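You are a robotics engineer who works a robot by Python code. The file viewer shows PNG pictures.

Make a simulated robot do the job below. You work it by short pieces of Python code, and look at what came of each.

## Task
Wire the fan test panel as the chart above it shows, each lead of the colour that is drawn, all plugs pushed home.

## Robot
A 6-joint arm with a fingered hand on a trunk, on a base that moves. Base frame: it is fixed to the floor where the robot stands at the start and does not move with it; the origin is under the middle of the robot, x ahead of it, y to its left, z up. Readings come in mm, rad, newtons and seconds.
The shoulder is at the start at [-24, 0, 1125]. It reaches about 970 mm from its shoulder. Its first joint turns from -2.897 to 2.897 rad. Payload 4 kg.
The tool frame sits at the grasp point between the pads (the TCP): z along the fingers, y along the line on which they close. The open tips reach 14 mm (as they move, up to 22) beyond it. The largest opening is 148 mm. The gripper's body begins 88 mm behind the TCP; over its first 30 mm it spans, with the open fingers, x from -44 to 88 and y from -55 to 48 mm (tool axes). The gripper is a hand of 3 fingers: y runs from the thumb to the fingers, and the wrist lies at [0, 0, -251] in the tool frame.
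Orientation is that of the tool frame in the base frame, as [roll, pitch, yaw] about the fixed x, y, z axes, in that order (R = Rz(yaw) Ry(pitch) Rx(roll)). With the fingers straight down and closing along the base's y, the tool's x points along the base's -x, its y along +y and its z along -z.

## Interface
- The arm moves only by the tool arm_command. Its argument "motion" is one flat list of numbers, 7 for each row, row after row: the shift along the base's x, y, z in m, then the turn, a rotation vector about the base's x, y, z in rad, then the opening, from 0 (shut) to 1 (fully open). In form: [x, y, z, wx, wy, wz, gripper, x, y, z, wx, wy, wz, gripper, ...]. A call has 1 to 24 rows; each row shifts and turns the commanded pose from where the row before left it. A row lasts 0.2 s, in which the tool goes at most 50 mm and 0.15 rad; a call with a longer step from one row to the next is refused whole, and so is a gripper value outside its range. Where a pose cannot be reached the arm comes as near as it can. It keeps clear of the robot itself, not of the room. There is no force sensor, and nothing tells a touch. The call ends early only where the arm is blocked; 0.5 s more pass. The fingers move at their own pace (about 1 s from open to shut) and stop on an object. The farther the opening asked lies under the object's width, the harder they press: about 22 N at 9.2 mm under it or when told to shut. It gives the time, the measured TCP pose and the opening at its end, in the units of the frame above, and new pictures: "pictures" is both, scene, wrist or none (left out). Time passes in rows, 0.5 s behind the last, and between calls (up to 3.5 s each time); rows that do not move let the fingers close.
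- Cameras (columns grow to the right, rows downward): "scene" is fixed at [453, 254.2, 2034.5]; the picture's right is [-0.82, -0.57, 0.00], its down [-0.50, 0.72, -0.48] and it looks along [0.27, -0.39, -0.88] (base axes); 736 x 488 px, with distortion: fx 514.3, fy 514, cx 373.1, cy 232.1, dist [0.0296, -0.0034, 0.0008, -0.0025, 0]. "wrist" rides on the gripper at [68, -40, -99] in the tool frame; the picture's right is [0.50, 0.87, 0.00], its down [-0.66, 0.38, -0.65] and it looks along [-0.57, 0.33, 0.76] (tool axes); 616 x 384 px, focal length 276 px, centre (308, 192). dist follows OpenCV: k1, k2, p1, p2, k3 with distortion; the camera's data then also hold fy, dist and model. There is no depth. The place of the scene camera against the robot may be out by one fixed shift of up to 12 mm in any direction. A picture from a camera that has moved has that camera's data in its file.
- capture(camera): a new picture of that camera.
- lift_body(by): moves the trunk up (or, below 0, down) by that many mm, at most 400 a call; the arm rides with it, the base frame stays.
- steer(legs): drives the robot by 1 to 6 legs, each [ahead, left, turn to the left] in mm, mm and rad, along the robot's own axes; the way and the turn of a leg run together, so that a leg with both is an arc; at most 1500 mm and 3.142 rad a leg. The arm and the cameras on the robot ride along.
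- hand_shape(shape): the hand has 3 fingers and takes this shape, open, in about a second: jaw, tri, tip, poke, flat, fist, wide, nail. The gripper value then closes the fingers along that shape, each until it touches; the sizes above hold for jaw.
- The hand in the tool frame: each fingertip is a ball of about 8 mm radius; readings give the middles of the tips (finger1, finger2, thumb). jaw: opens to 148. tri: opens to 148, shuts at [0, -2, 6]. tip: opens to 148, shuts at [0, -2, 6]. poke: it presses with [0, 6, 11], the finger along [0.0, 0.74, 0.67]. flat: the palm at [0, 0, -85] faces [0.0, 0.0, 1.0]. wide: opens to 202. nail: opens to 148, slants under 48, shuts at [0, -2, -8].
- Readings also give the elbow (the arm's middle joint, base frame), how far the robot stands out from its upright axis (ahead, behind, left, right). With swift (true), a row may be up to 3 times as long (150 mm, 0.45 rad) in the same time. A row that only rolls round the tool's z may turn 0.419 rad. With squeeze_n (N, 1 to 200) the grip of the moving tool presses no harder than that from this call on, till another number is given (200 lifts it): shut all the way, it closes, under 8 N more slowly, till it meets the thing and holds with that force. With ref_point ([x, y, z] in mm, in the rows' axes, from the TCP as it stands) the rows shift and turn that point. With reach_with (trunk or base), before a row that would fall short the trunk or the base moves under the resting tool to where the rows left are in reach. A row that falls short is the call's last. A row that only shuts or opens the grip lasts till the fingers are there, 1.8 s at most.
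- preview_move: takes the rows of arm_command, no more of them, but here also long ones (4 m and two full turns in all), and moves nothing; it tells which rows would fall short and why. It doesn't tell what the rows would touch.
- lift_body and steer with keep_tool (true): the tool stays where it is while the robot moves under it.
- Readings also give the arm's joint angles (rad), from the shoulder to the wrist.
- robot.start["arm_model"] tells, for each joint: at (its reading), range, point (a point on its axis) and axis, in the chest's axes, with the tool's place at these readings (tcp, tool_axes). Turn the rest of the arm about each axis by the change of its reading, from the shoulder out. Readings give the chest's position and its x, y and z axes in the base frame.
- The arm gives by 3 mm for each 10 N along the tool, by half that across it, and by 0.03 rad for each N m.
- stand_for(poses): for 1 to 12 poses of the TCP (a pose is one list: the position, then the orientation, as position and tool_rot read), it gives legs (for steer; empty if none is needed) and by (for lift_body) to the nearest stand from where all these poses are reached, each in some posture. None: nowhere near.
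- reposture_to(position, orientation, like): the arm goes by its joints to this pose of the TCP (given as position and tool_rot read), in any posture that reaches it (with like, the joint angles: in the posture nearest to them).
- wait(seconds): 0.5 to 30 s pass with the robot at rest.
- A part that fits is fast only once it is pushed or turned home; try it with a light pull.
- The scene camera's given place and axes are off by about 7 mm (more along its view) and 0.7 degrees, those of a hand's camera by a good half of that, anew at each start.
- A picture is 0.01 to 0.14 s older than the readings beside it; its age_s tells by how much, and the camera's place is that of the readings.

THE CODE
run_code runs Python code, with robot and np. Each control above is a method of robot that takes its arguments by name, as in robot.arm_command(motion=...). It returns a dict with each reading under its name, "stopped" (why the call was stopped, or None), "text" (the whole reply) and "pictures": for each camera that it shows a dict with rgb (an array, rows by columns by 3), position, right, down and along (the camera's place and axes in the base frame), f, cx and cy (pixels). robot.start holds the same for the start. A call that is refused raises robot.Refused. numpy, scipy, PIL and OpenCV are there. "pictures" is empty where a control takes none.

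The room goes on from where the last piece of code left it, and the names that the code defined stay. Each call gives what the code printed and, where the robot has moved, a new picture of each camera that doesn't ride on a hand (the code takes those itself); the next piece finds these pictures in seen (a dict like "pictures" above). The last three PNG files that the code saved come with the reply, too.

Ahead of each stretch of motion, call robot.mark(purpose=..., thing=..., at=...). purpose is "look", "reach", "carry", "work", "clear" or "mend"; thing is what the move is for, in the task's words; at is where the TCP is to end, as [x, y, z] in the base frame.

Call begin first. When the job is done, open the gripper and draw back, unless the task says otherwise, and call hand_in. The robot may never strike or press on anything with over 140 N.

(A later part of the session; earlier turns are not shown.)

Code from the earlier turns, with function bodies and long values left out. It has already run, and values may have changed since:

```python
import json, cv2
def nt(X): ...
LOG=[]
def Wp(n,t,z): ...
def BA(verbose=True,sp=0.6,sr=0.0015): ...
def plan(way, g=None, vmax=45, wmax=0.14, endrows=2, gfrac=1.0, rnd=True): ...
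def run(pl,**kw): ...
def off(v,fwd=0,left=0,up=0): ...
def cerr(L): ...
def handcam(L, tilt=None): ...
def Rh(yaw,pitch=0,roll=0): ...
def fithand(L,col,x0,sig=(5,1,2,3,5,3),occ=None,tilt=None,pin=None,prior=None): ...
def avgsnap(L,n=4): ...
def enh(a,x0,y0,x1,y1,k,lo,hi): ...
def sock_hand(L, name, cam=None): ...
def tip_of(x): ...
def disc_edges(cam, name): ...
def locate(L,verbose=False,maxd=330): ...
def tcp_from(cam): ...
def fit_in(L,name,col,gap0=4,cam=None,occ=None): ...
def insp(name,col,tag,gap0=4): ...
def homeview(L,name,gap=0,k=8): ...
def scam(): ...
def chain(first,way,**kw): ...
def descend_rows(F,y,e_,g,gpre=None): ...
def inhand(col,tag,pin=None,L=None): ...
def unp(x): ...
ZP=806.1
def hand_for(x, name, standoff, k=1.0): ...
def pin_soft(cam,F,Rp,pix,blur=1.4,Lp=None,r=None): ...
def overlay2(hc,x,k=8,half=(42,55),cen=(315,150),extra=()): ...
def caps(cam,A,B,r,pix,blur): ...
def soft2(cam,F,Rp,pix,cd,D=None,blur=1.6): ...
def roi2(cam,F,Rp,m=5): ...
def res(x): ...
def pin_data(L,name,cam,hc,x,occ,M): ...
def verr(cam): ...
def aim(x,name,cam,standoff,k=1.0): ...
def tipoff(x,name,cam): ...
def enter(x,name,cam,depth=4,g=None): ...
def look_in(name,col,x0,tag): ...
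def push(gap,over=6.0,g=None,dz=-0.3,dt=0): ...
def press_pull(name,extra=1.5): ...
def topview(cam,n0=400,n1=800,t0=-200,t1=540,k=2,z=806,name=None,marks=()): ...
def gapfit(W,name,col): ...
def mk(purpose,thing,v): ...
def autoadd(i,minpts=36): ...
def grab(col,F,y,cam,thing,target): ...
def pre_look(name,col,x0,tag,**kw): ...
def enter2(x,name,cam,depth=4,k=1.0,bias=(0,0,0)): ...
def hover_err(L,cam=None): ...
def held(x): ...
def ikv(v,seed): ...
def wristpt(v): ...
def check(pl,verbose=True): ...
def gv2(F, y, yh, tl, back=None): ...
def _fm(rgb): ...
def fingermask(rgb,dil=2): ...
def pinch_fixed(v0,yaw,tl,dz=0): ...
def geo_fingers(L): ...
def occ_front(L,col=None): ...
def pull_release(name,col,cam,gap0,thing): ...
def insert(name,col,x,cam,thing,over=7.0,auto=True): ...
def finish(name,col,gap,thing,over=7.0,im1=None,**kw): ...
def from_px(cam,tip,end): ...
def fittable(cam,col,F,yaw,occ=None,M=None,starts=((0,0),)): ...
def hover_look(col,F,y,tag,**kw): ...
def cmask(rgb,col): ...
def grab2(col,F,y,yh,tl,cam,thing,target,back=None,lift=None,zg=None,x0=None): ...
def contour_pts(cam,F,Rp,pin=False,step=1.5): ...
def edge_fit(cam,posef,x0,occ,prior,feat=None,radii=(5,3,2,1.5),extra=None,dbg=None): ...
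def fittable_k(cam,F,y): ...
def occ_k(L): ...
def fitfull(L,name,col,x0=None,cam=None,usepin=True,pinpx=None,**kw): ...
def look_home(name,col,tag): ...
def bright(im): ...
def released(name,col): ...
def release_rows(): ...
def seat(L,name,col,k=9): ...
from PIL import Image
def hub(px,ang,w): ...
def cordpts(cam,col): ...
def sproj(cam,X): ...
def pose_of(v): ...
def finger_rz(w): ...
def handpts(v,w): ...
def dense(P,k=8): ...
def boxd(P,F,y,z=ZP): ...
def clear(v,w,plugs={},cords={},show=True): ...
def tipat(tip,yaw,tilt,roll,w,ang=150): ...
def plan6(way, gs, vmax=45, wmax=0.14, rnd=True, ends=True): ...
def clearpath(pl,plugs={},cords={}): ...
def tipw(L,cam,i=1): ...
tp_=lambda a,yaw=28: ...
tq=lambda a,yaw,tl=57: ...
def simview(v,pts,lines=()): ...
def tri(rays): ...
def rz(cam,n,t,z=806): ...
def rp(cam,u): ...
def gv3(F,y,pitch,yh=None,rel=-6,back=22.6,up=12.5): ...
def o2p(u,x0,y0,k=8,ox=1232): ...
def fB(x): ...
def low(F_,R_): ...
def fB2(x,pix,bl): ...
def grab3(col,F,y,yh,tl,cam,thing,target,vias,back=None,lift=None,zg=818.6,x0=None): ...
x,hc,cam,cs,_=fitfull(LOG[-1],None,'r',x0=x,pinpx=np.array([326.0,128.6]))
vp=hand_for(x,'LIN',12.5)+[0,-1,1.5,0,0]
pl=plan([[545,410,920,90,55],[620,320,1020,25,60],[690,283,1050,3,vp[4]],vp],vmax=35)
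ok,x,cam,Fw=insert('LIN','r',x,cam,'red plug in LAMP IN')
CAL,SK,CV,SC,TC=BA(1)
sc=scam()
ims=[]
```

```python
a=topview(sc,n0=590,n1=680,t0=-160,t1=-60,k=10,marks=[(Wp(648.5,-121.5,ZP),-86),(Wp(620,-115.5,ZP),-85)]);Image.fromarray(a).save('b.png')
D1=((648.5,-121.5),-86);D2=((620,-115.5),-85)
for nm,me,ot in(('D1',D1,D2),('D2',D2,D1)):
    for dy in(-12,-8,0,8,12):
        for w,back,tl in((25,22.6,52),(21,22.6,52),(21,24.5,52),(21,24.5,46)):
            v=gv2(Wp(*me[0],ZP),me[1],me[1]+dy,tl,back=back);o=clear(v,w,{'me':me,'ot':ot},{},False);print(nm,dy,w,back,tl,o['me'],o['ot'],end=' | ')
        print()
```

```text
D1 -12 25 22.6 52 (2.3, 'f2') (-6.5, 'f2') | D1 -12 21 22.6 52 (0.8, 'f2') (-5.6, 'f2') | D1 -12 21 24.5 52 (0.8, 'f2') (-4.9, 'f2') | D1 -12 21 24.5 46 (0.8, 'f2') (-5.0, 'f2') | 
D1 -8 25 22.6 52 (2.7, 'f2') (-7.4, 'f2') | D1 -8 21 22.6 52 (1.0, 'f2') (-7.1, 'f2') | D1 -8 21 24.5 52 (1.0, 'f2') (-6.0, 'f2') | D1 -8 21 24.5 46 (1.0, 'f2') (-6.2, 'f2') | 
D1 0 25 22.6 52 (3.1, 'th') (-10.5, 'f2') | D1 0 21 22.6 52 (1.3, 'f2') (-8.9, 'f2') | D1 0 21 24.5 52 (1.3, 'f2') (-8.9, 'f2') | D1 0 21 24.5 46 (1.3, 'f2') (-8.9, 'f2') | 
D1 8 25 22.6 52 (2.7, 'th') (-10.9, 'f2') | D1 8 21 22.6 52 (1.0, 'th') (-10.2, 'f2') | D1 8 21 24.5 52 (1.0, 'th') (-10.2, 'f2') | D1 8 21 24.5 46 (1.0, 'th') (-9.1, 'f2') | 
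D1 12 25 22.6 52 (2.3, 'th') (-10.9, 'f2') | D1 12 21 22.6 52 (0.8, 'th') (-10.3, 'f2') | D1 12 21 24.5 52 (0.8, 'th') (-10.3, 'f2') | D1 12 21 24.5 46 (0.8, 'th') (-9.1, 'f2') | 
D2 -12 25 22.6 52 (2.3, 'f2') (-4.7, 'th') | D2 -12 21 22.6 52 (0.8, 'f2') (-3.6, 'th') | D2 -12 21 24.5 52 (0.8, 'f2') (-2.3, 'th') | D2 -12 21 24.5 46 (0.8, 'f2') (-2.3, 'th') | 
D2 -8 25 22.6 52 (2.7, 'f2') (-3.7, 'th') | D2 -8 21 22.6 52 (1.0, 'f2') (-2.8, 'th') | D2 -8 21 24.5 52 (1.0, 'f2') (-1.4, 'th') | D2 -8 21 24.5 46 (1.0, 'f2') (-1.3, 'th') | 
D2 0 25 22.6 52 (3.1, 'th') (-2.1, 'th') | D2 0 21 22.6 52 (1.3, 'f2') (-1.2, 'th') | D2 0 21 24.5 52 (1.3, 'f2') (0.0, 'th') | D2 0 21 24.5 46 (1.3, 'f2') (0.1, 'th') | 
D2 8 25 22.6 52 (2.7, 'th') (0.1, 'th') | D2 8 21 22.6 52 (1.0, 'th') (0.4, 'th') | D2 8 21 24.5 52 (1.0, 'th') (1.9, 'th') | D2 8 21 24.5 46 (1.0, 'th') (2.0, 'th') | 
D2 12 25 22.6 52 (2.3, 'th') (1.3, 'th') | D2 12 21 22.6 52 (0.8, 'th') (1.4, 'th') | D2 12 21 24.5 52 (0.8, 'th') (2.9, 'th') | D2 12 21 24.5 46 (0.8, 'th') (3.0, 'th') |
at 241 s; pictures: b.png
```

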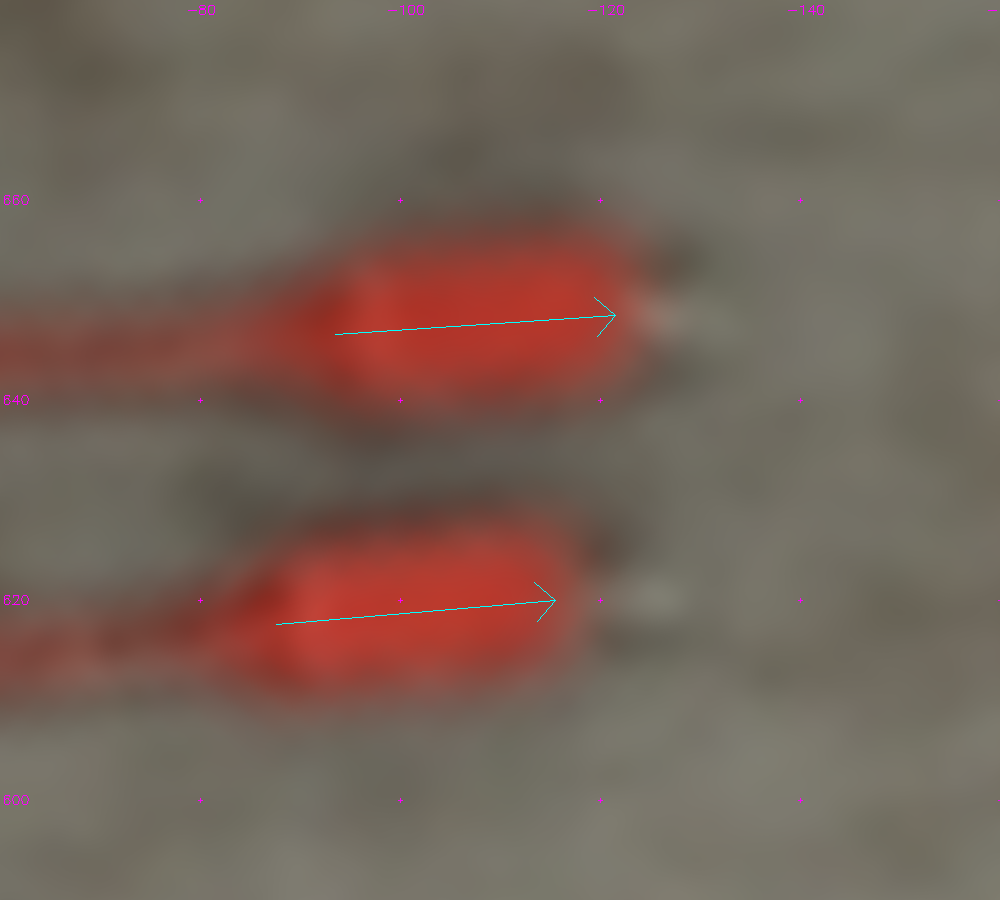

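```python
PLG={'LIN':((783.3,281),0,1028.5),'D1':D1,'D2':D2}
for k in('CRUN','CSTART','MRUN','MSTART'): PLG[k]=(nt(SK[k])[:2],0,868.6)
CRD={'yr':dense([[745,-27.6,868],[730,-27,864],[705,-20,850],[675,-10,828],[640,0,808],[575,18,804]]),'lin':dense([[745,281,1028],[725,285,1018],[700,305,960],[670,350,870]])}
F=Wp(*D2[0],ZP);y=D2[1];yh=y+10
vg=gv2(F,y,yh,52,back=23);vh=off(vg,-10,8,28)
pl=plan([[690,275,1075,-2,62],[630,110,990,-35,56],[625,-60,890,-70,52],vh],g=23/148,vmax=46);ok=check(pl);clearpath(pl,PLG,CRD);clear(vg,23,PLG,CRD);check([(vg,0)])
assert ok
mk('reach','red lead on the right, first plug',vg);run(pl)
cam,F,y=hover_look('r',F,y,'hover D2');a=fittable(cam,'r',Wp(*D1[0],ZP),D1[1]);print(nt(a[0]),a[1:])
```

```text
rows 12 max ik err 0.0 wrist n 631 cam n 694 q min [-16.  21. 103.  31. -47.  36.] max [  7.  53. 129.  86. -35.  41.] max step [3. 6. 6. 7. 3. 2.]
{'bench': (27.6, 'f2', 11), 'panel': (28.6, 'f1', 0), 'LIN': (20.4, 'th', 0), 'D1': (21.3, 'th', 11), 'D2': (15.4, 'f2', 11), 'CRUN': (81.1, 'cam', 11), 'CSTART': (82.2, 'cam', 11), 'MRUN': (127.0, 'th', 8), 'MSTART': (144.3, 'th', 5), 'yr': (23.6, 'th', 11), 'lin': (19.4, 'th', 0)}
{'bench': (-0.4, 'f2'), 'panel': (85.1, 'cam'), 'LIN': (202.5, 'wr'), 'D1': (1.1, 'th'), 'D2': (1.7, 'th'), 'CRUN': (67.9, 'cam'), 'CSTART': (73.5, 'cam'), 'MRUN': (133.5, 'cam'), 'MSTART': (160.6, 'wr'), 'yr': (20.0, 'th'), 'lin': (183.0, 'wr')}
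rows 1 max ik err 0.0 wrist n 625 cam n 688 q min [  8.  56. 102.  82. -47.  40.] max [  8.  56. 102.  82. -47.  40.] max step 
t 243.8 cmd [623.1 -80.9 846.8 -75.   52. ] err [ 2.6  2.2 -1.4] [-0.2  0.1  0.1] gw 23.6 q [  7.  53. 102.  86. -47.  36.]
plug [ 619.7 -116.   806.1] -84.0 rms 0.038
[ 648.2 -122.6  806.1] (np.float64(-83.9448394807734), np.float64(0.1253175289848286))
at 244 s; pictures: scene, a.png
```

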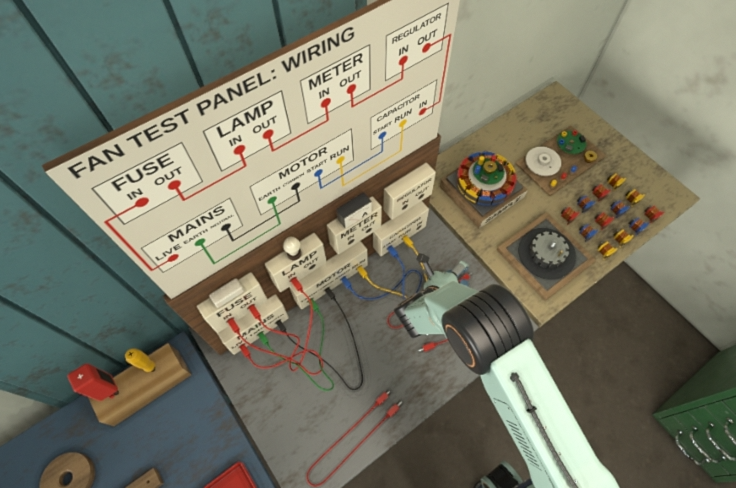

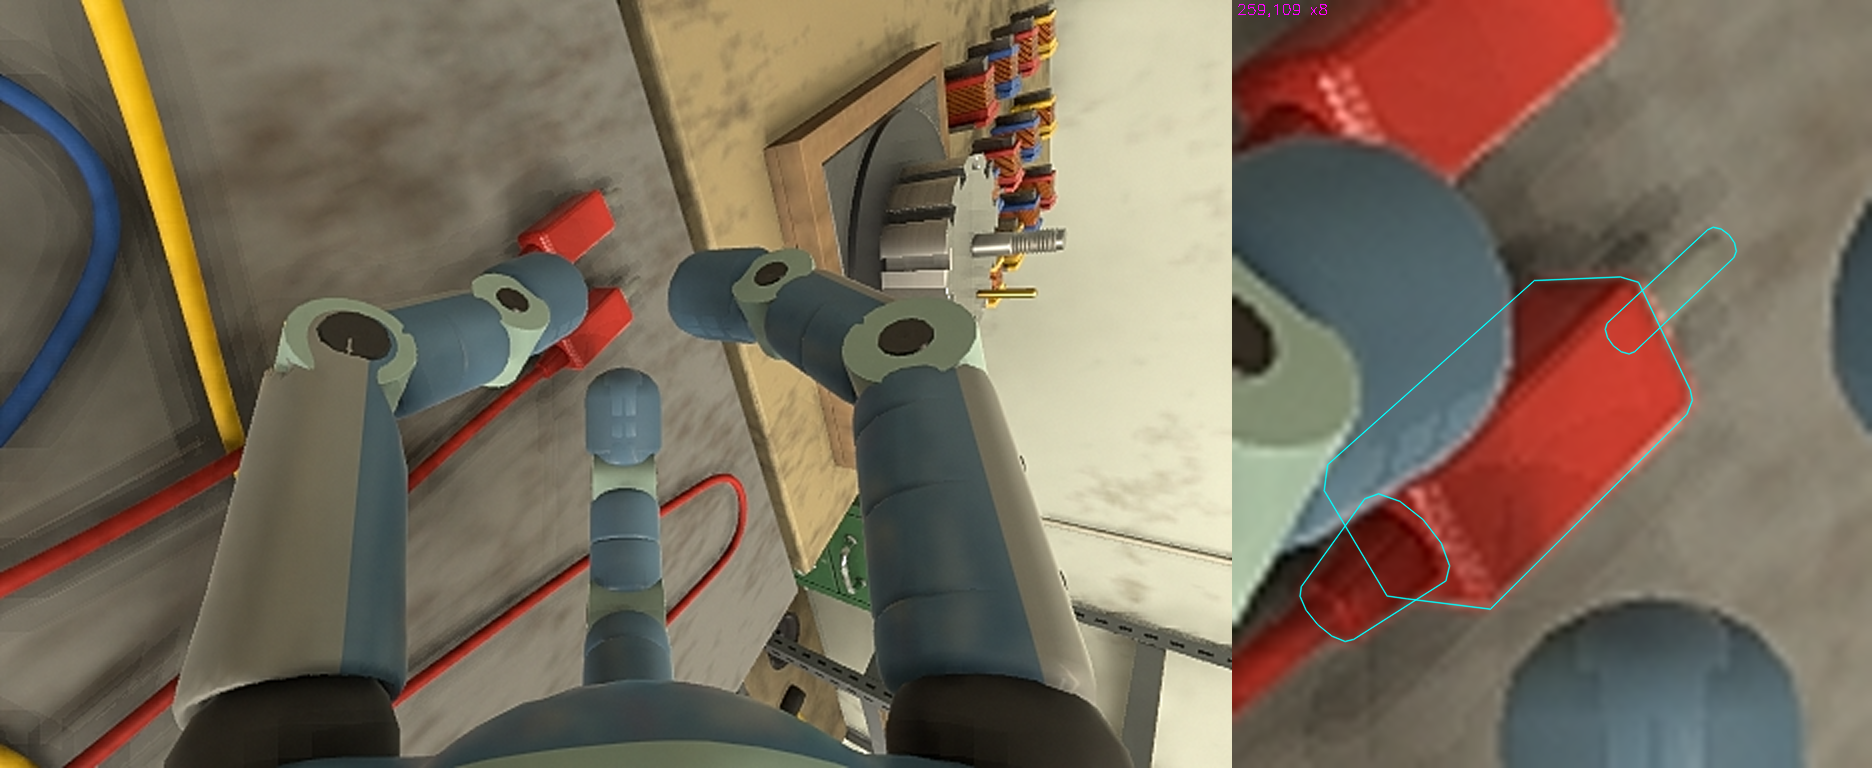

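```python
x=grab3('r',F,y,y+9,52,cam,'red lead to CAPACITOR IN','CIN',[(0,-0.5,13)],back=22.3,lift=[0,0,0,4,0],zg=818.5);print(held(x))
vp=hand_for(x+[0,0,-0.3,0,-0.7,0],'CIN',12.5)+[-0.5,-1,1,0,0];print(vp)
pl=plan([[635,-85,885,-50,56],vp+[-35,-2,10,-10,0],vp],vmax=30);print(check(pl));clearpath(pl,PLG,CRD)
```

```text
hover err [ 0.9 -0.3 -1.   0.   0. ]
rows 8 max ik err 0.0 wrist n 629 cam n 692 q min [  7.  53. 102.  82. -47.  37.] max [  8.  56. 103.  85. -47.  40.] max step [1. 1. 1. 1. 0. 1.]
t 246.2 cmd [616.5 -93.6 819.5 -75.   52. ] err [ 1.   1.9 -1.6] [-0.2  0.1  0.1] gw 14.1 q [  8.  56. 102.  82. -47.  40.]
closed tips [  4.5  -1.    2.1   1.7 -12.4  -6.6  -0.9  10.3  -7. ]
t 247.6 cmd [616.  -91.7 842.5 -71.   52. ] err [ 0.3  0.8 -2.2] [-0.2  0.1 -0.1] gw 11.3 q [  9.  53. 106.  77. -46.  41.]
tips [  2.1   0.3   1.4   0.2 -11.9  -7.   -0.5  12.1  -7.9] 
 plug [ 21.8  -1.2 -14.8  -2.5 -10.3   0.1] cost 8.7
True
[732.5 -77.3 880.2   2.5  63. ]
rows 11 max ik err 0.0 wrist n 600 cam n 679 q min [  9.  46. 103. -40. -52.  43.] max [ 31.  54. 119.  70. -46.  76.] max step [ 3.  3.  6. 12.  1.  5.]
True
{'bench': (30.1, 'th', 0), 'panel': (33.1, 'f1', 10), 'LIN': (215.2, 'wr', 0), 'D1': (21.1, 'th', 0), 'D2': (17.1, 'th', 0), 'CRUN': (32.0, 'th', 10), 'CSTART': (72.4, 'th', 10), 'MRUN': (141.5, 'cam', 0), 'MSTART': (178.1, 'cam', 1), 'yr': (23.9, 'th', 10), 'lin': (197.1, 'wr', 0)}
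at 248 s; pictures: scene, b.png
```

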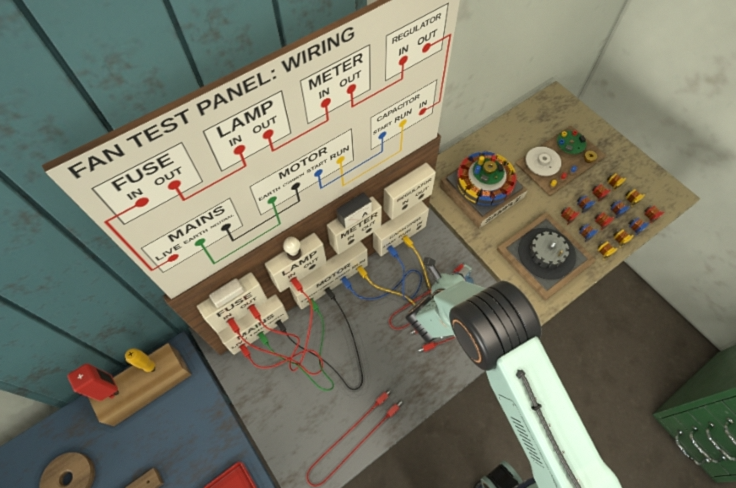

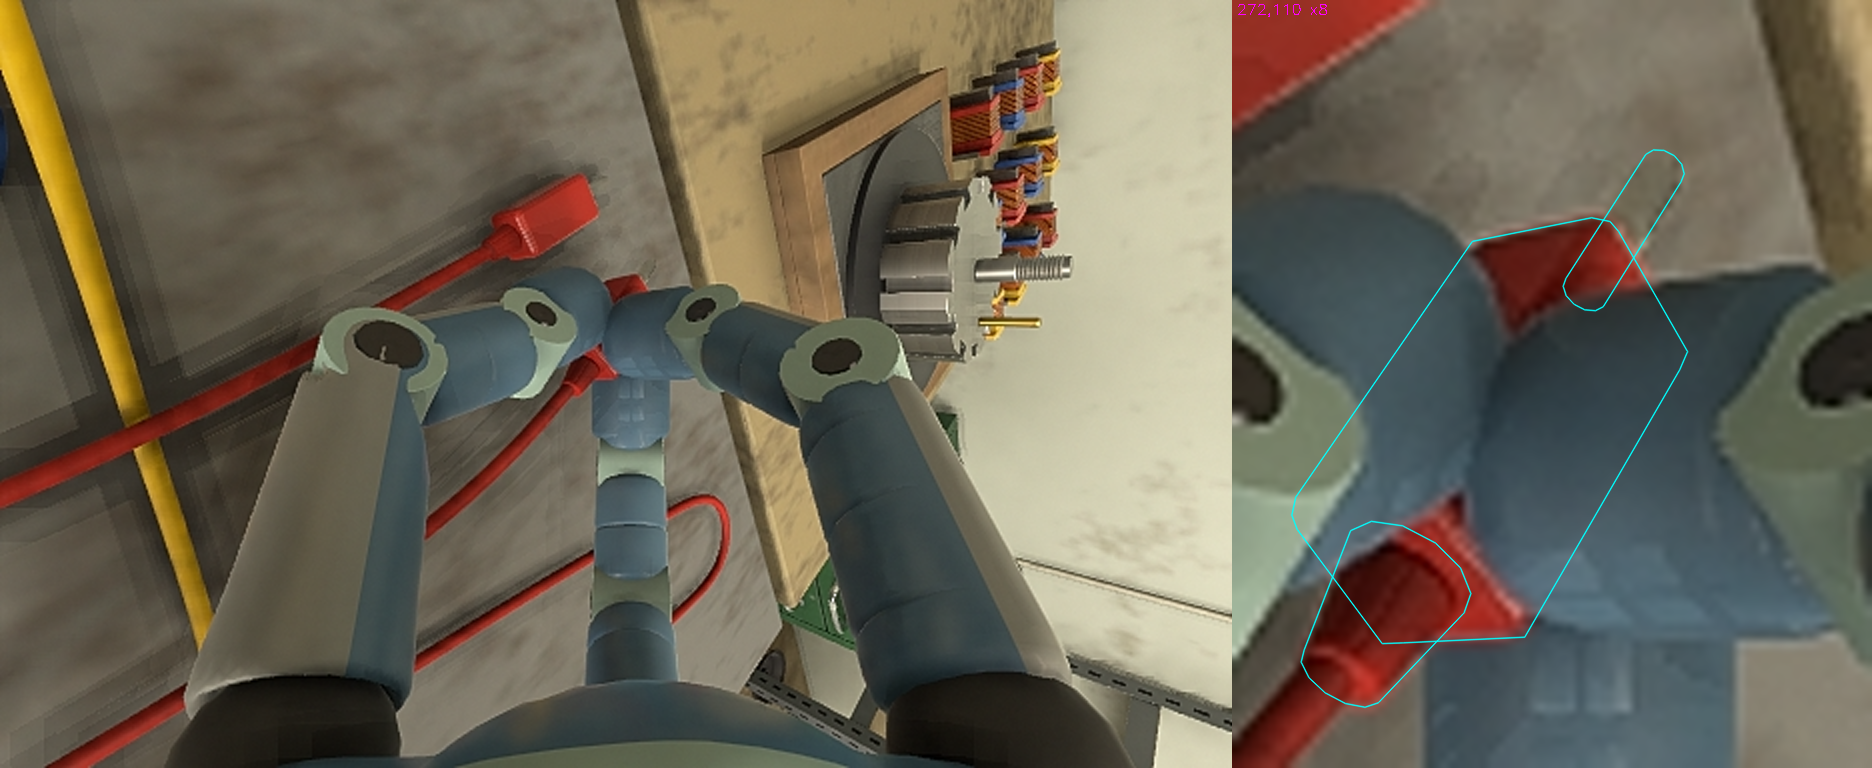

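```python
run(pl);W,x,cam,to,an=pre_look('CIN','r',x,'pre CIN');topview(scam(),name='b.png')
```

```text
t 250.3 cmd [732.5 -77.3 880.2   2.5  63. ] err [ 1.5  0.1 -2.8] [-0.3  0.1 -0.1] gw 12.2 q [ 31.  55. 102. -39. -50.  75.]
tips [  2.1   0.3   1.4   0.5 -11.4  -8.   -0.5  12.1  -7.9] 
 plug [ 21.7  -0.5 -15.6  -1.3 -11.3   0.1] cost 12.1 pin used True {'CIN': 48} 
 tip rel socket [-12.   -0.1  -1.8] angles [ 1.3 -0.3]
at 250 s; pictures: scene, a.png, b.png
```

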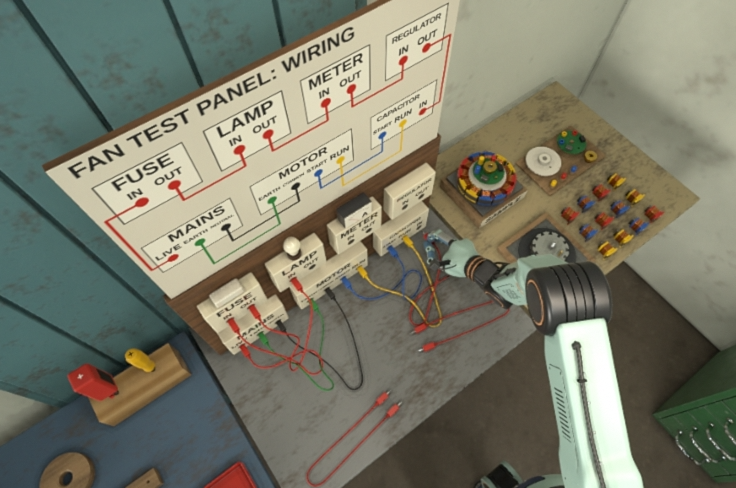

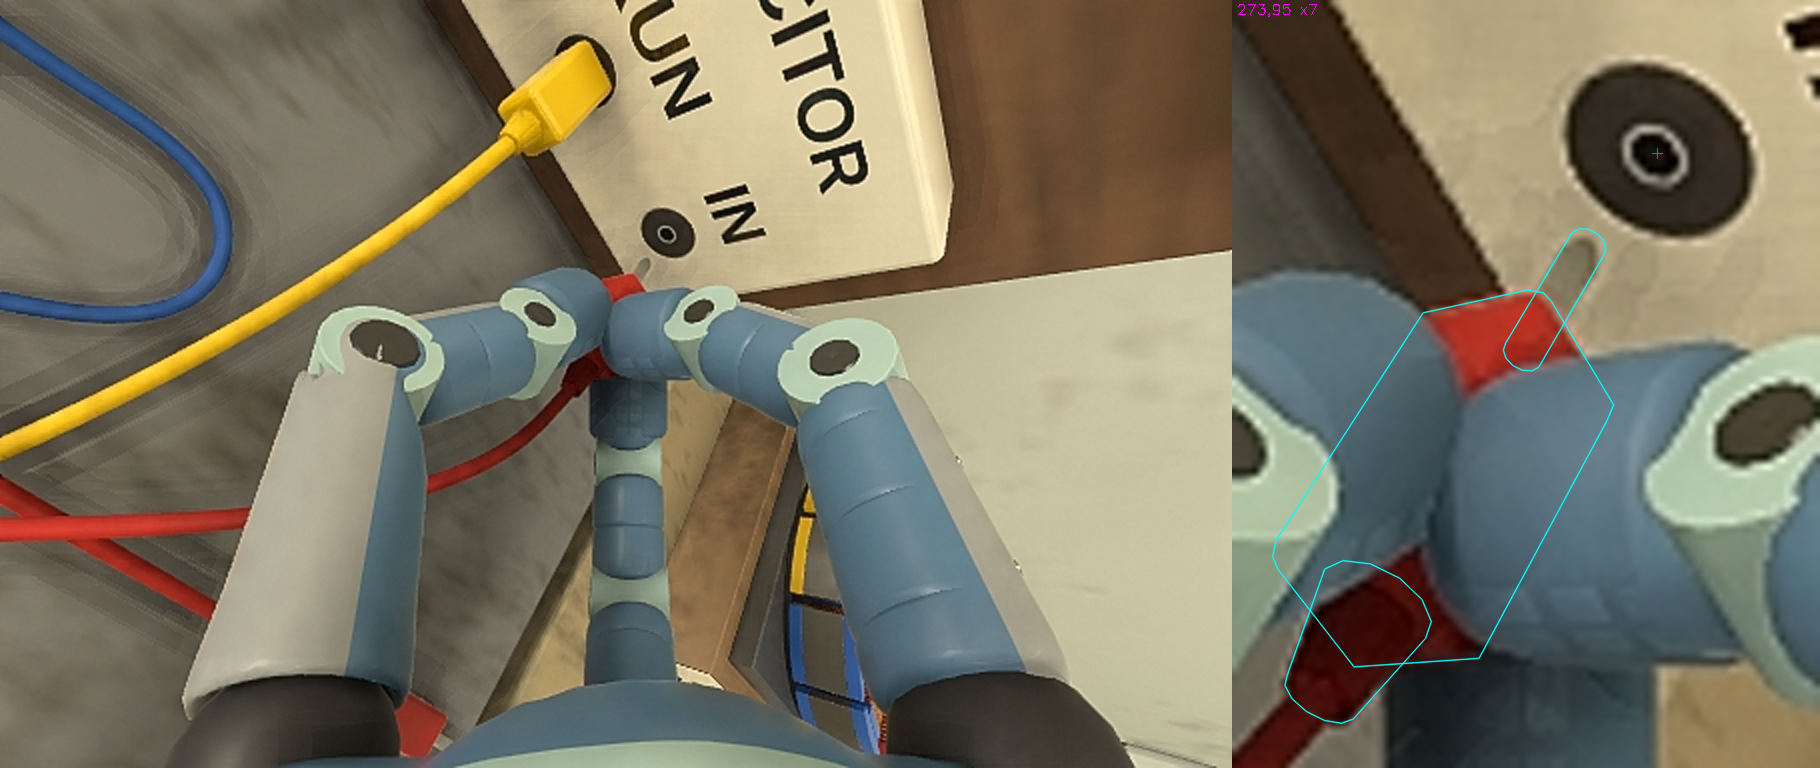

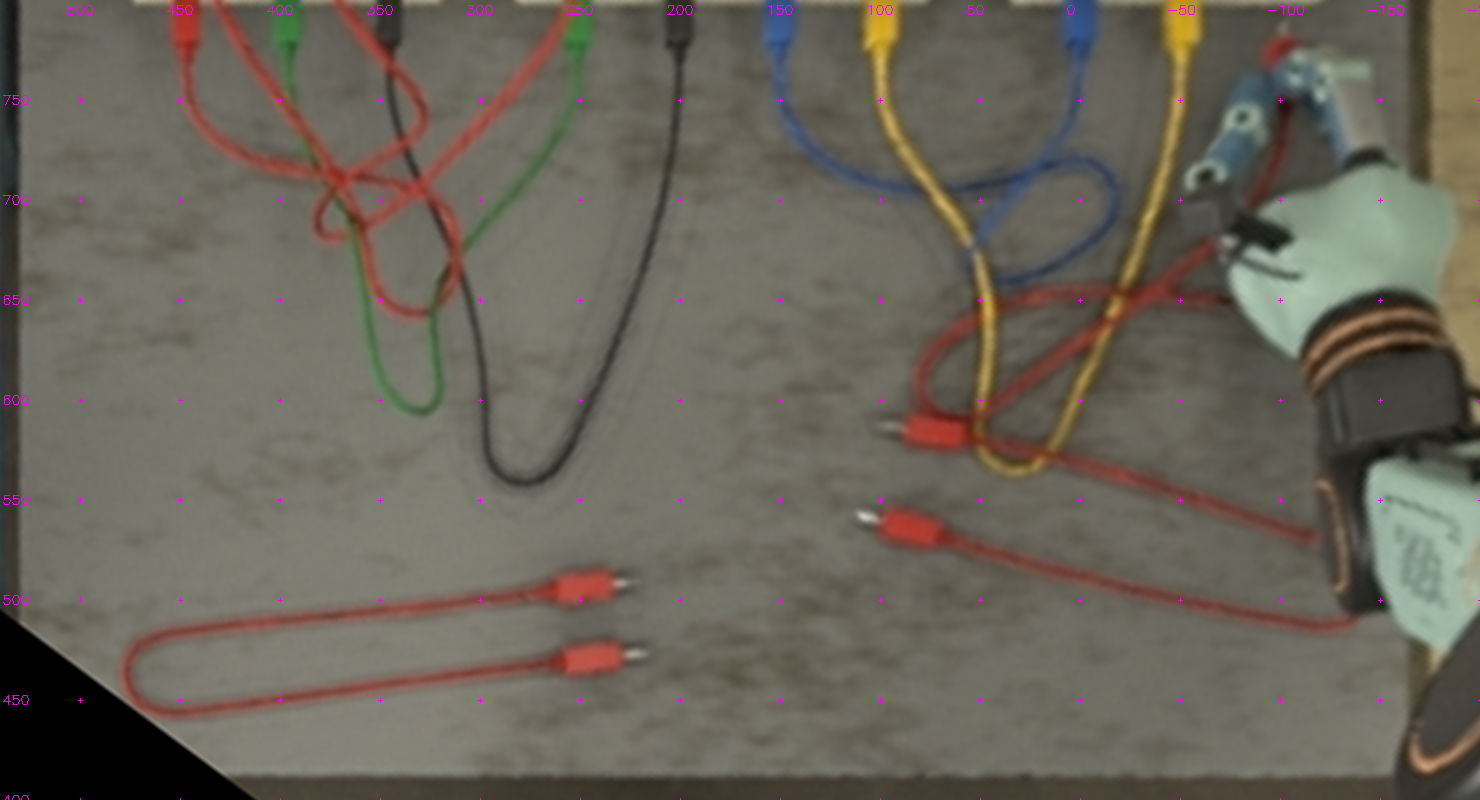

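```python
ok,x,cam,Fw=insert('CIN','r',x,cam,'red plug in CAPACITOR IN');print(ok)
```

```text
t 251.9 cmd [748.8 -76.4 881.9   1.3  63.3] err [-0.9  1.5 -3.9] [ 0.2 -0.1  0.2] gw 11.5 q [ 29.  55. 100. -38. -48.  76.]
tips [  4.   -1.1   1.7   0.5 -11.4  -8.   -0.5  12.1  -7.9] 
 plug [ 21.4  -0.6 -15.4  -1.4 -11.6  -0.3] front rel socket [-10.6   0.1  -0.1] angles [ 0.1 -0.4] defl [ 0.4 -0.  -2.4] cost 8.4
t 253.8 cmd [766.3 -76.4 880.2   1.3  63.3] err [-5.8  2.2 -0.5] [0.3 0.2 0.1] gw 13.7 q [ 29.  56.  97. -38. -46.  78.]
push CIN tips [  1.    0.1   1.4   0.5 -11.4  -8.   -0.6  10.1  -8. ] gap -2.6 angles [2.1 4.9 0.2] defl [-4.4  0.4 -0.9] tcp-socket [-21.9   0.5  10.7]
t 254.7 cmd [759.4 -76.4 882.4   1.3  63.3] err [ 0.8  2.3 -3. ] [0.2 0.  0.1] gw 12.9 q [ 29.  56.  98. -38. -47.  77.]
pull CIN tips [  1.8   0.2   0.9   0.5 -11.4  -8.   -0.6  10.1  -8. ] gap -3.2 angles [ 0.4  3.8 -6.5] defl [ 2.4  1.4 -2.6] tcp-socket [-22.    1.4  11.2]
t 256.2 cmd [743.4 -74.4 898.4   1.3  63.3] err [ 2.5  1.6 -0.5] [ 0.1 -0.   0.2] gw 24.0 q [ 29.  53. 102. -38. -48.  77.]
True
at 256 s; pictures: scene, c.png, a.png, b.png
```

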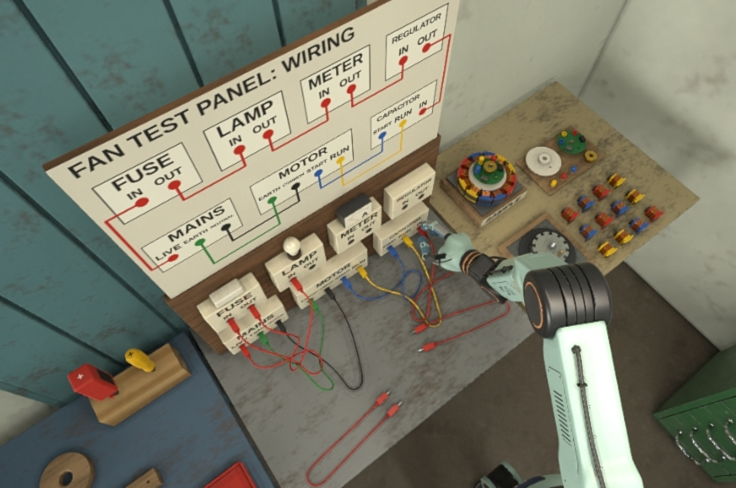

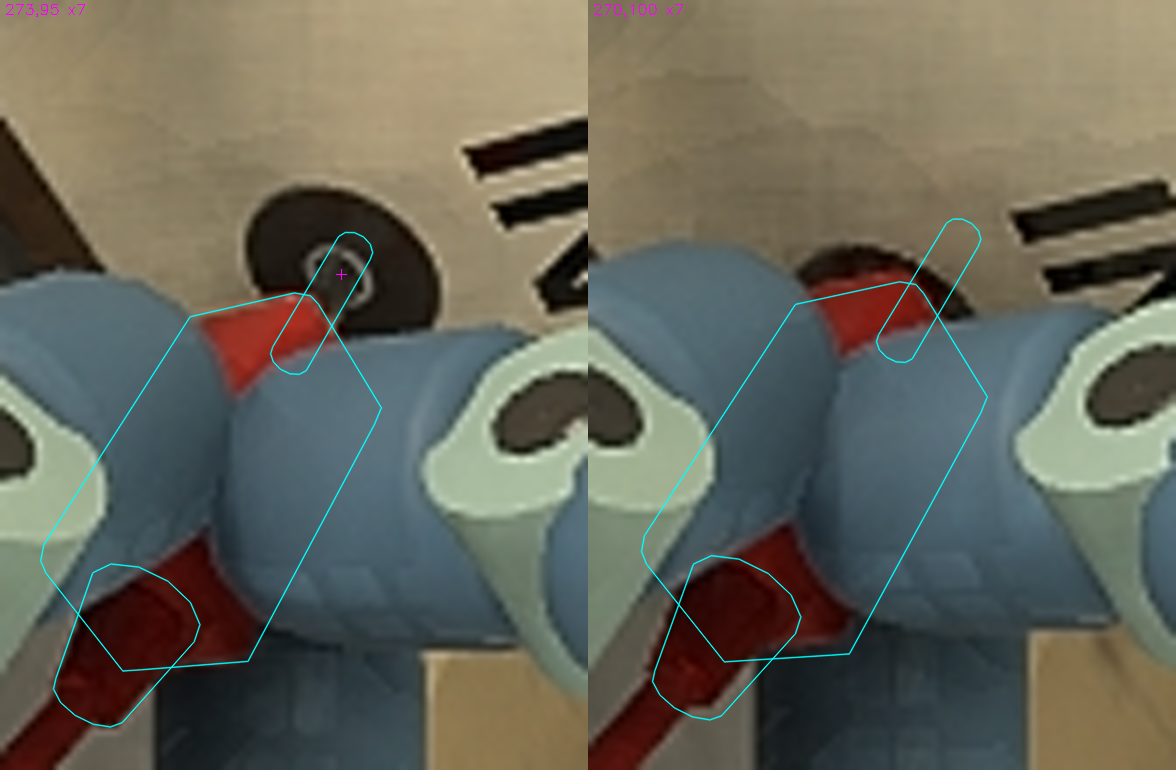

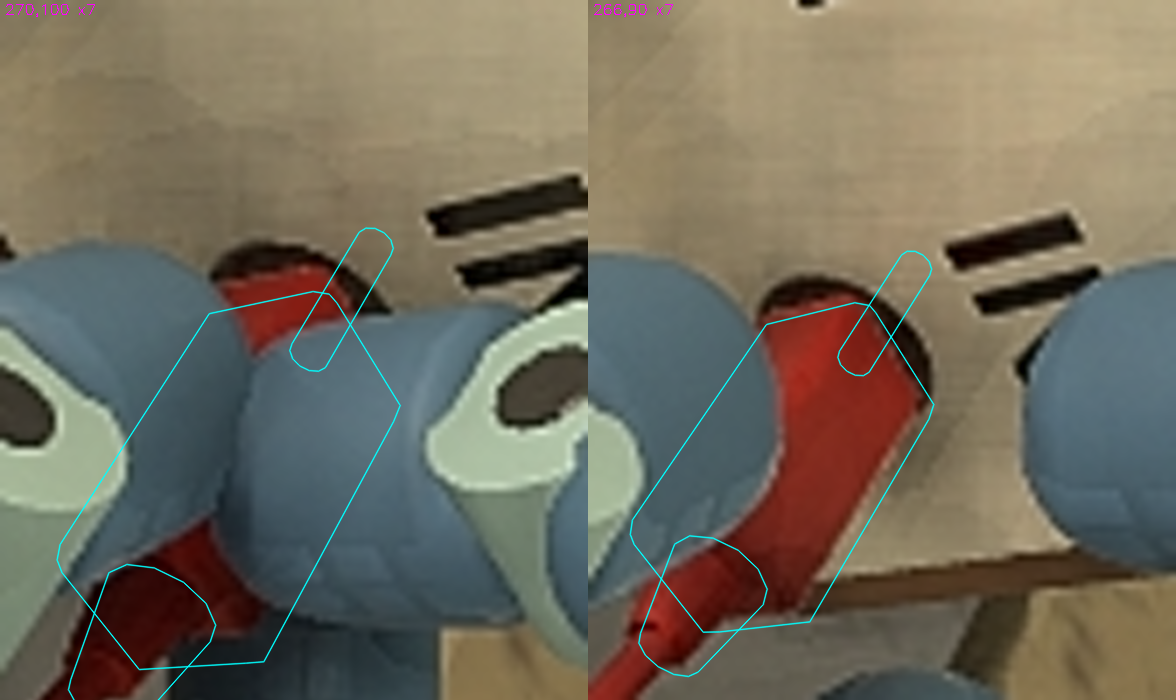

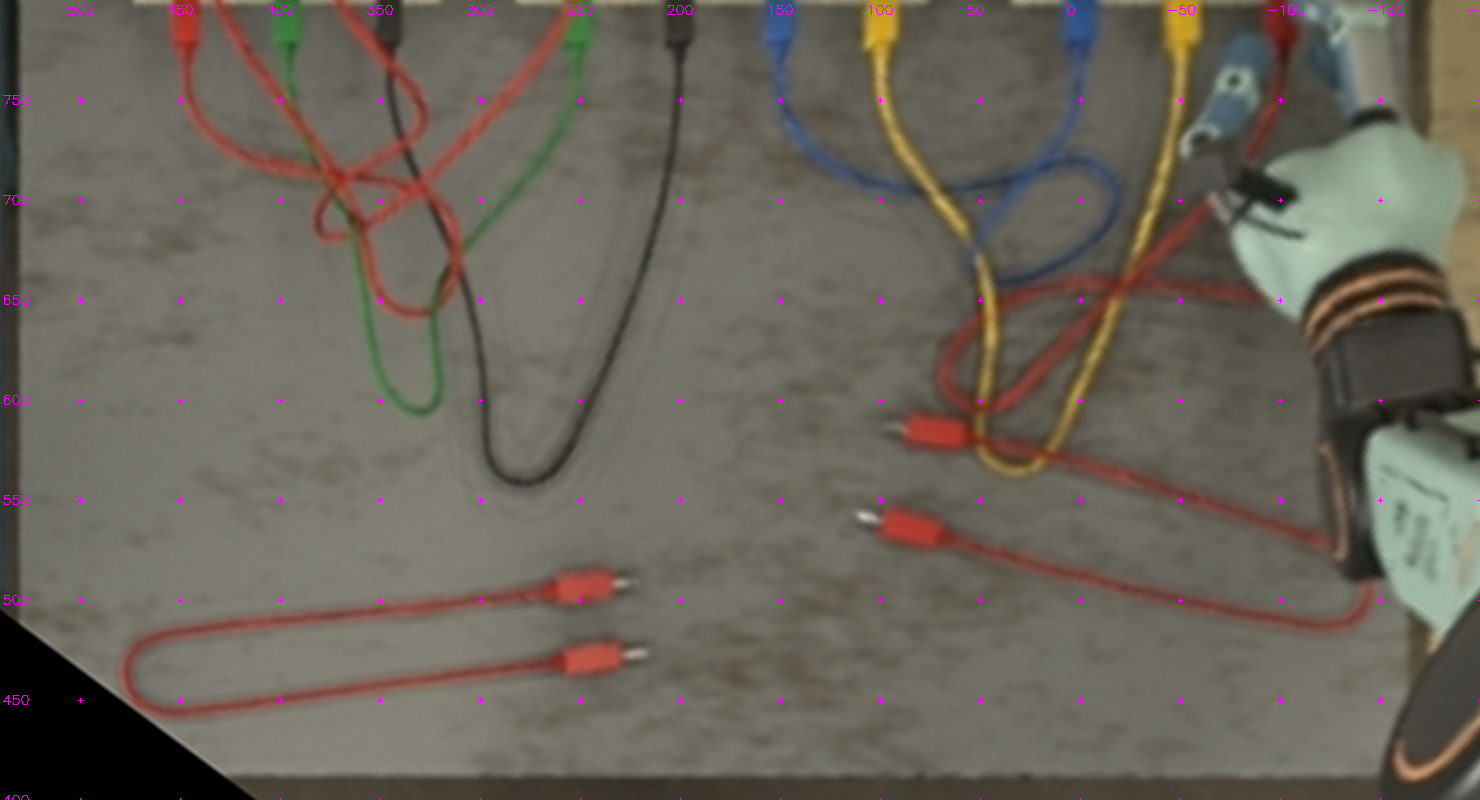

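```python
ims=[]
for tg in('pre CIN','in CIN','released CIN'):
    L=[L for L in LOG if L['tag']==tg][-1];c=locate(L);ims.append(topview(c,n0=600,n1=760,t0=-220,t1=-60,k=4,z=806))
Image.fromarray(np.hstack(ims)).save('b.png')
Image.fromarray(cv2.resize(LOG[-1]['rgb'],None,fx=2,fy=2,interpolation=cv2.INTER_CUBIC)).save('a.png')
```

```text
at 256 s; pictures: b.png, a.png
```

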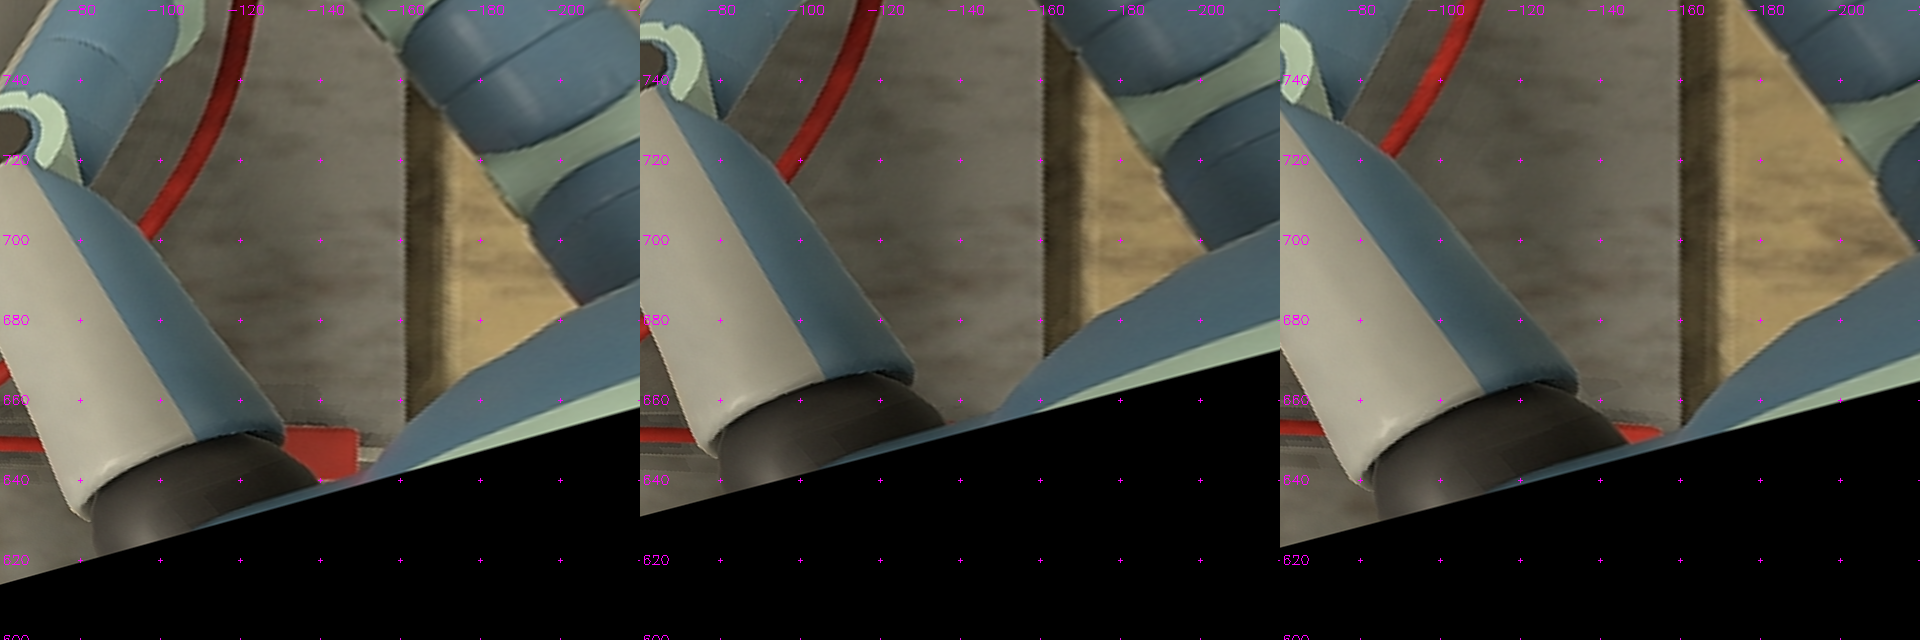

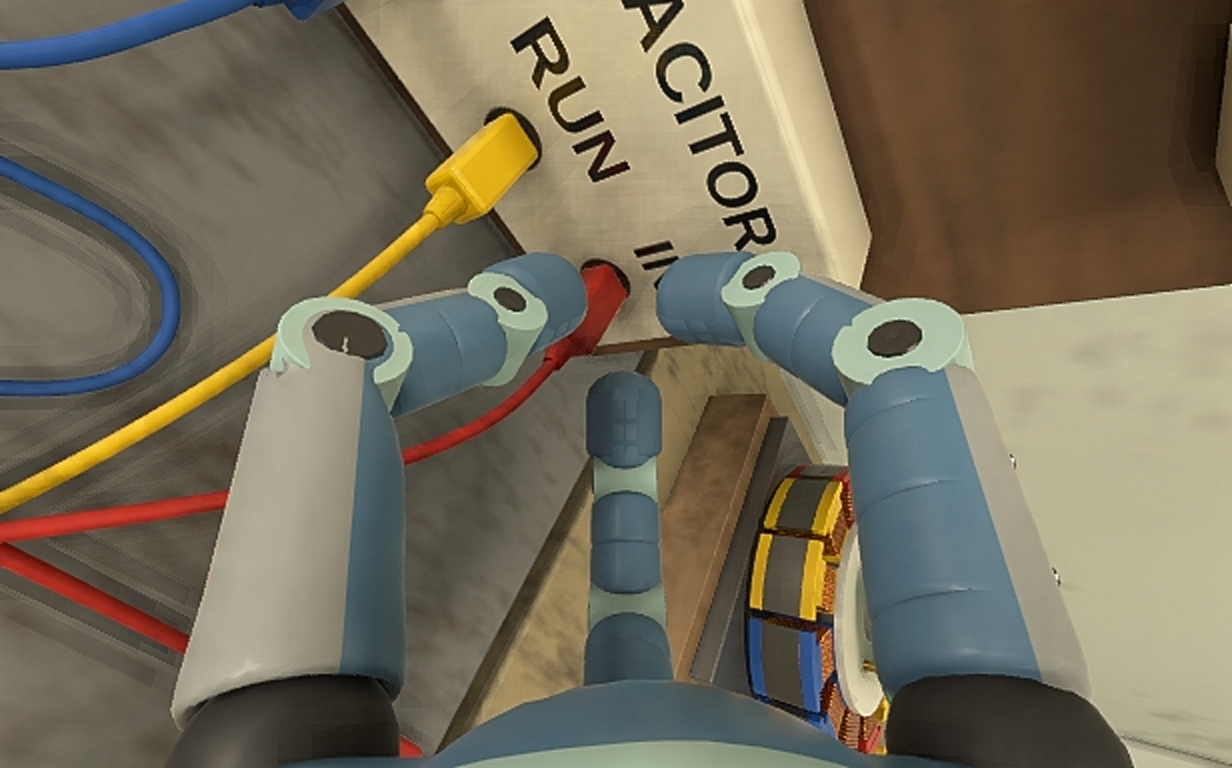

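```python
PLG.pop('D1');PLG.pop('D2');PLG['CIN']=((783.7,-76.4),0,868.6)
CRD['cin']=dense([[745,-76.4,868],[728,-75,862],[705,-62,845],[680,-45,828],[650,-15,815],[620,15,812]])
F=Wp(647,-155,ZP);y=-93
vg=gv2(F,y,y,52);vh=off(vg,-10,8,28)
pl=plan([[700,-85,925,-8,60],[655,-112,890,-70,53],vh],g=25/148,vmax=40);ok=check(pl);clearpath(pl,PLG,CRD);clear(vg,25,PLG,CRD);check([(vg,0)])
assert ok
mk('reach','red lead on the right, second plug',vg);run(pl)
cam,F,y=hover_look('r',F,y,'hover D1')
```

```text
rows 13 max ik err 0.0 wrist n 731 cam n 745 q min [  9.  44.  79. -32. -56.  18.] max [ 29.  61. 115. 111. -41.  74.] max step [ 3.  4.  8. 14.  5.  6.]
{'bench': (27.2, 'f2', 12), 'panel': (23.7, 'f1', 0), 'LIN': (159.5, 'wr', 12), 'CRUN': (25.6, 'th', 0), 'CSTART': (63.7, 'palm', 12), 'MRUN': (97.9, 'wr', 12), 'MSTART': (114.5, 'wr', 12), 'CIN': (17.9, 'f2', 0), 'yr': (25.8, 'th', 0), 'lin': (156.9, 'wr', 12), 'cin': (2.6, 'th', 12)}
{'bench': (-0.8, 'f2'), 'panel': (35.0, 'cam'), 'LIN': (175.8, 'wr'), 'CRUN': (46.9, 'cam'), 'CSTART': (68.9, 'palm'), 'MRUN': (84.8, 'wr'), 'MSTART': (105.6, 'wr'), 'CIN': (29.2, 'cam'), 'yr': (15.7, 'palm'), 'lin': (172.1, 'wr'), 'cin': (4.5, 'th')}
rows 1 max ik err 0.0 wrist n 723 cam n 736 q min [ 10.  64.  79. 109. -55.  20.] max [ 10.  64.  79. 109. -55.  20.] max step 
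t 259.3 cmd [ 656.7 -122.9  846.8  -93.    52. ] err [ 2.3  0.5 -2.9] [-0.1 -0.1 -0.1] gw 25.5 q [  9.  61.  78. 112. -57.  17.]
plug [ 647.2 -152.2  806.1] -93.0 rms 0.037
at 259 s; pictures: scene, a.png
```

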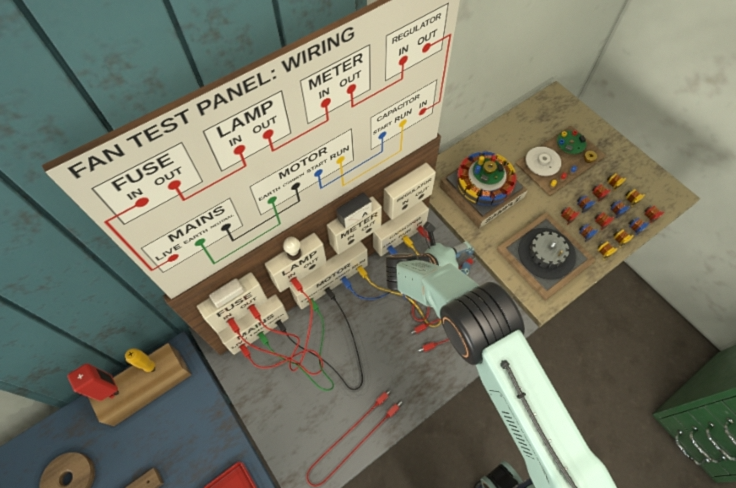

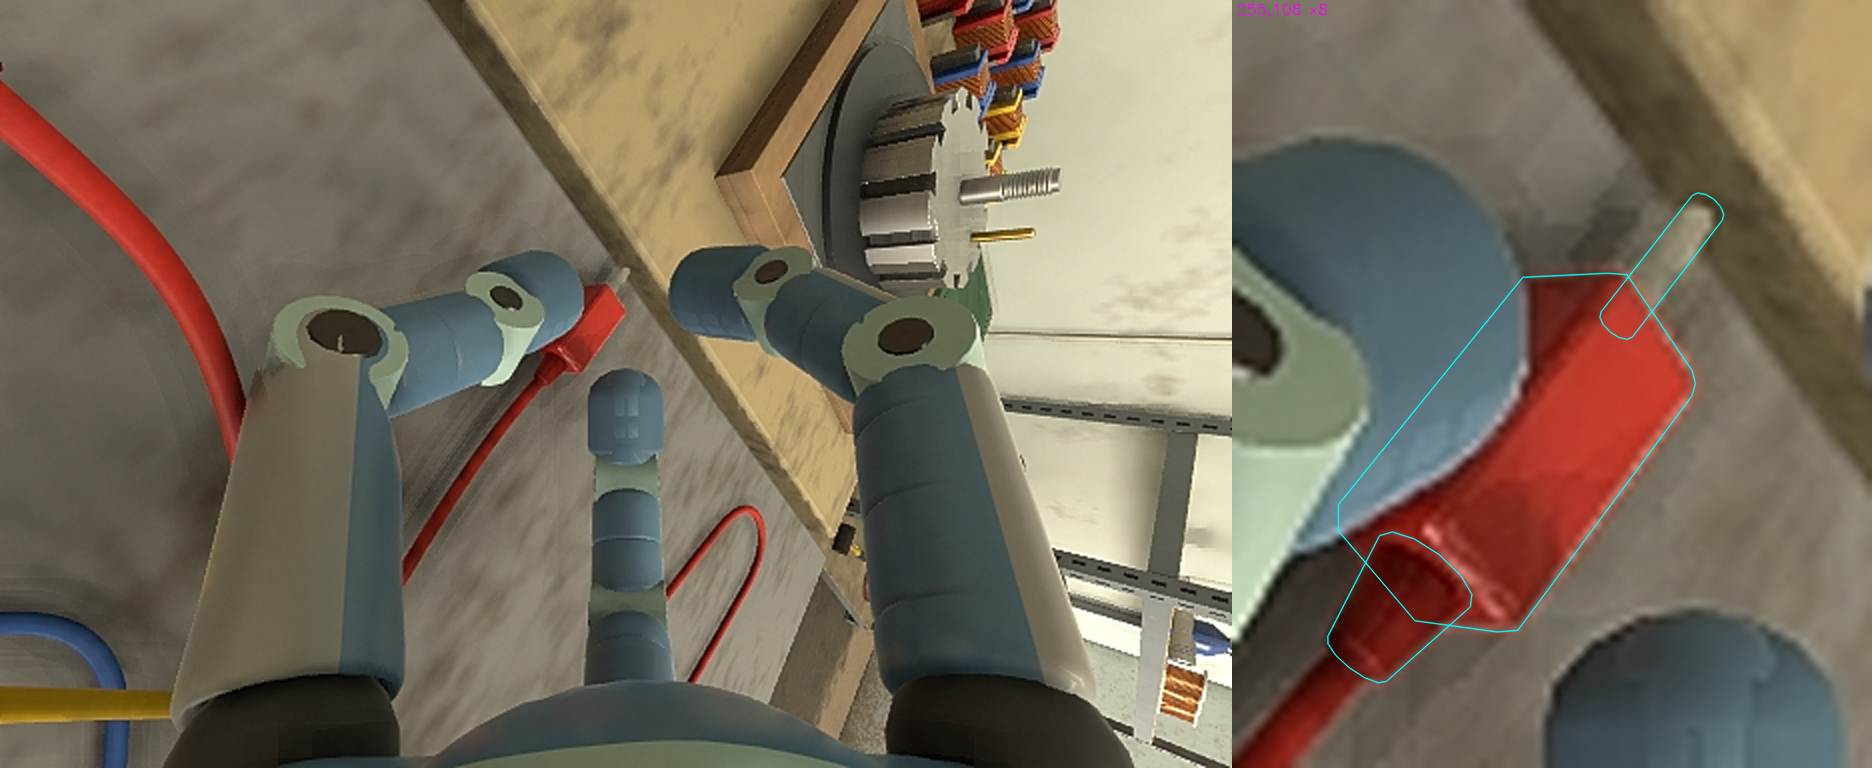

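```python
x=grab3('r',F,y,y,52,cam,'red lead to REGULATOR OUT','ROUT',[(0,0,13)],lift=[0,0,0,5,0],zg=818.5);print(held(x))
vp=hand_for(x+[0,0,0,0,0,0],'ROUT',12.5)+[-0.5,-1,2,0,0];print(vp)
pl=plan([[650,-105,925,-55,58],[685,-72,1045,-8,vp[4]+2],vp],vmax=35);print(check(pl));clearpath(pl,PLG,CRD)
```

```text
hover err [ 1.3  0.4 -1.   0.   0. ]
rows 7 max ik err 0.0 wrist n 728 cam n 742 q min [ 10.  61.  79. 109. -56.  18.] max [ 10.  64.  80. 111. -55.  21.] max step [0. 1. 1. 1. 1. 1.]
t 261.3 cmd [ 647.  -130.   819.5  -93.    52. ] err [ 0.   1.8 -2.5] [-0.2 -0.2 -0.1] gw 12.3 q [ 10.  64.  79. 109. -55.  21.]
closed tips [  6.7  -0.1   4.4   1.8 -12.8  -7.   -0.2  10.4  -7.4]
t 262.4 cmd [ 647.1 -128.   842.5  -88.    52. ] err [ 0.3  1.5 -2.2] [0.  0.1 0.3] gw 11.2 q [ 10.  59.  85. 104. -52.  22.]
tips [  4.3   0.3   2.3   1.8 -12.8  -7.   -0.2  10.4  -7.4] 
 plug [ 22.4  -0.2 -15.    2.  -13.7  -0. ] cost 9.3
True
[ 731.5  -67.3 1039.7   -2.    65.7]
rows 13 max ik err 0.0 wrist n 689 cam n 727 q min [ 10.  30.  90. -38. -50.  24.] max [ 29.  57. 123.  98. -41.  83.] max step [ 3.  4.  7. 14.  2.  7.]
True
{'bench': (30.8, 'th', 0), 'panel': (34.4, 'f1', 12), 'LIN': (177.2, 'wr', 0), 'CRUN': (62.4, 'cam', 0), 'CSTART': (81.4, 'palm', 0), 'MRUN': (117.2, 'wr', 0), 'MSTART': (133.0, 'wr', 0), 'CIN': (56.3, 'cam', 0), 'yr': (39.9, 'palm', 0), 'lin': (170.6, 'wr', 0), 'cin': (18.0, 'th', 0)}
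at 262 s; pictures: scene, b.png
```

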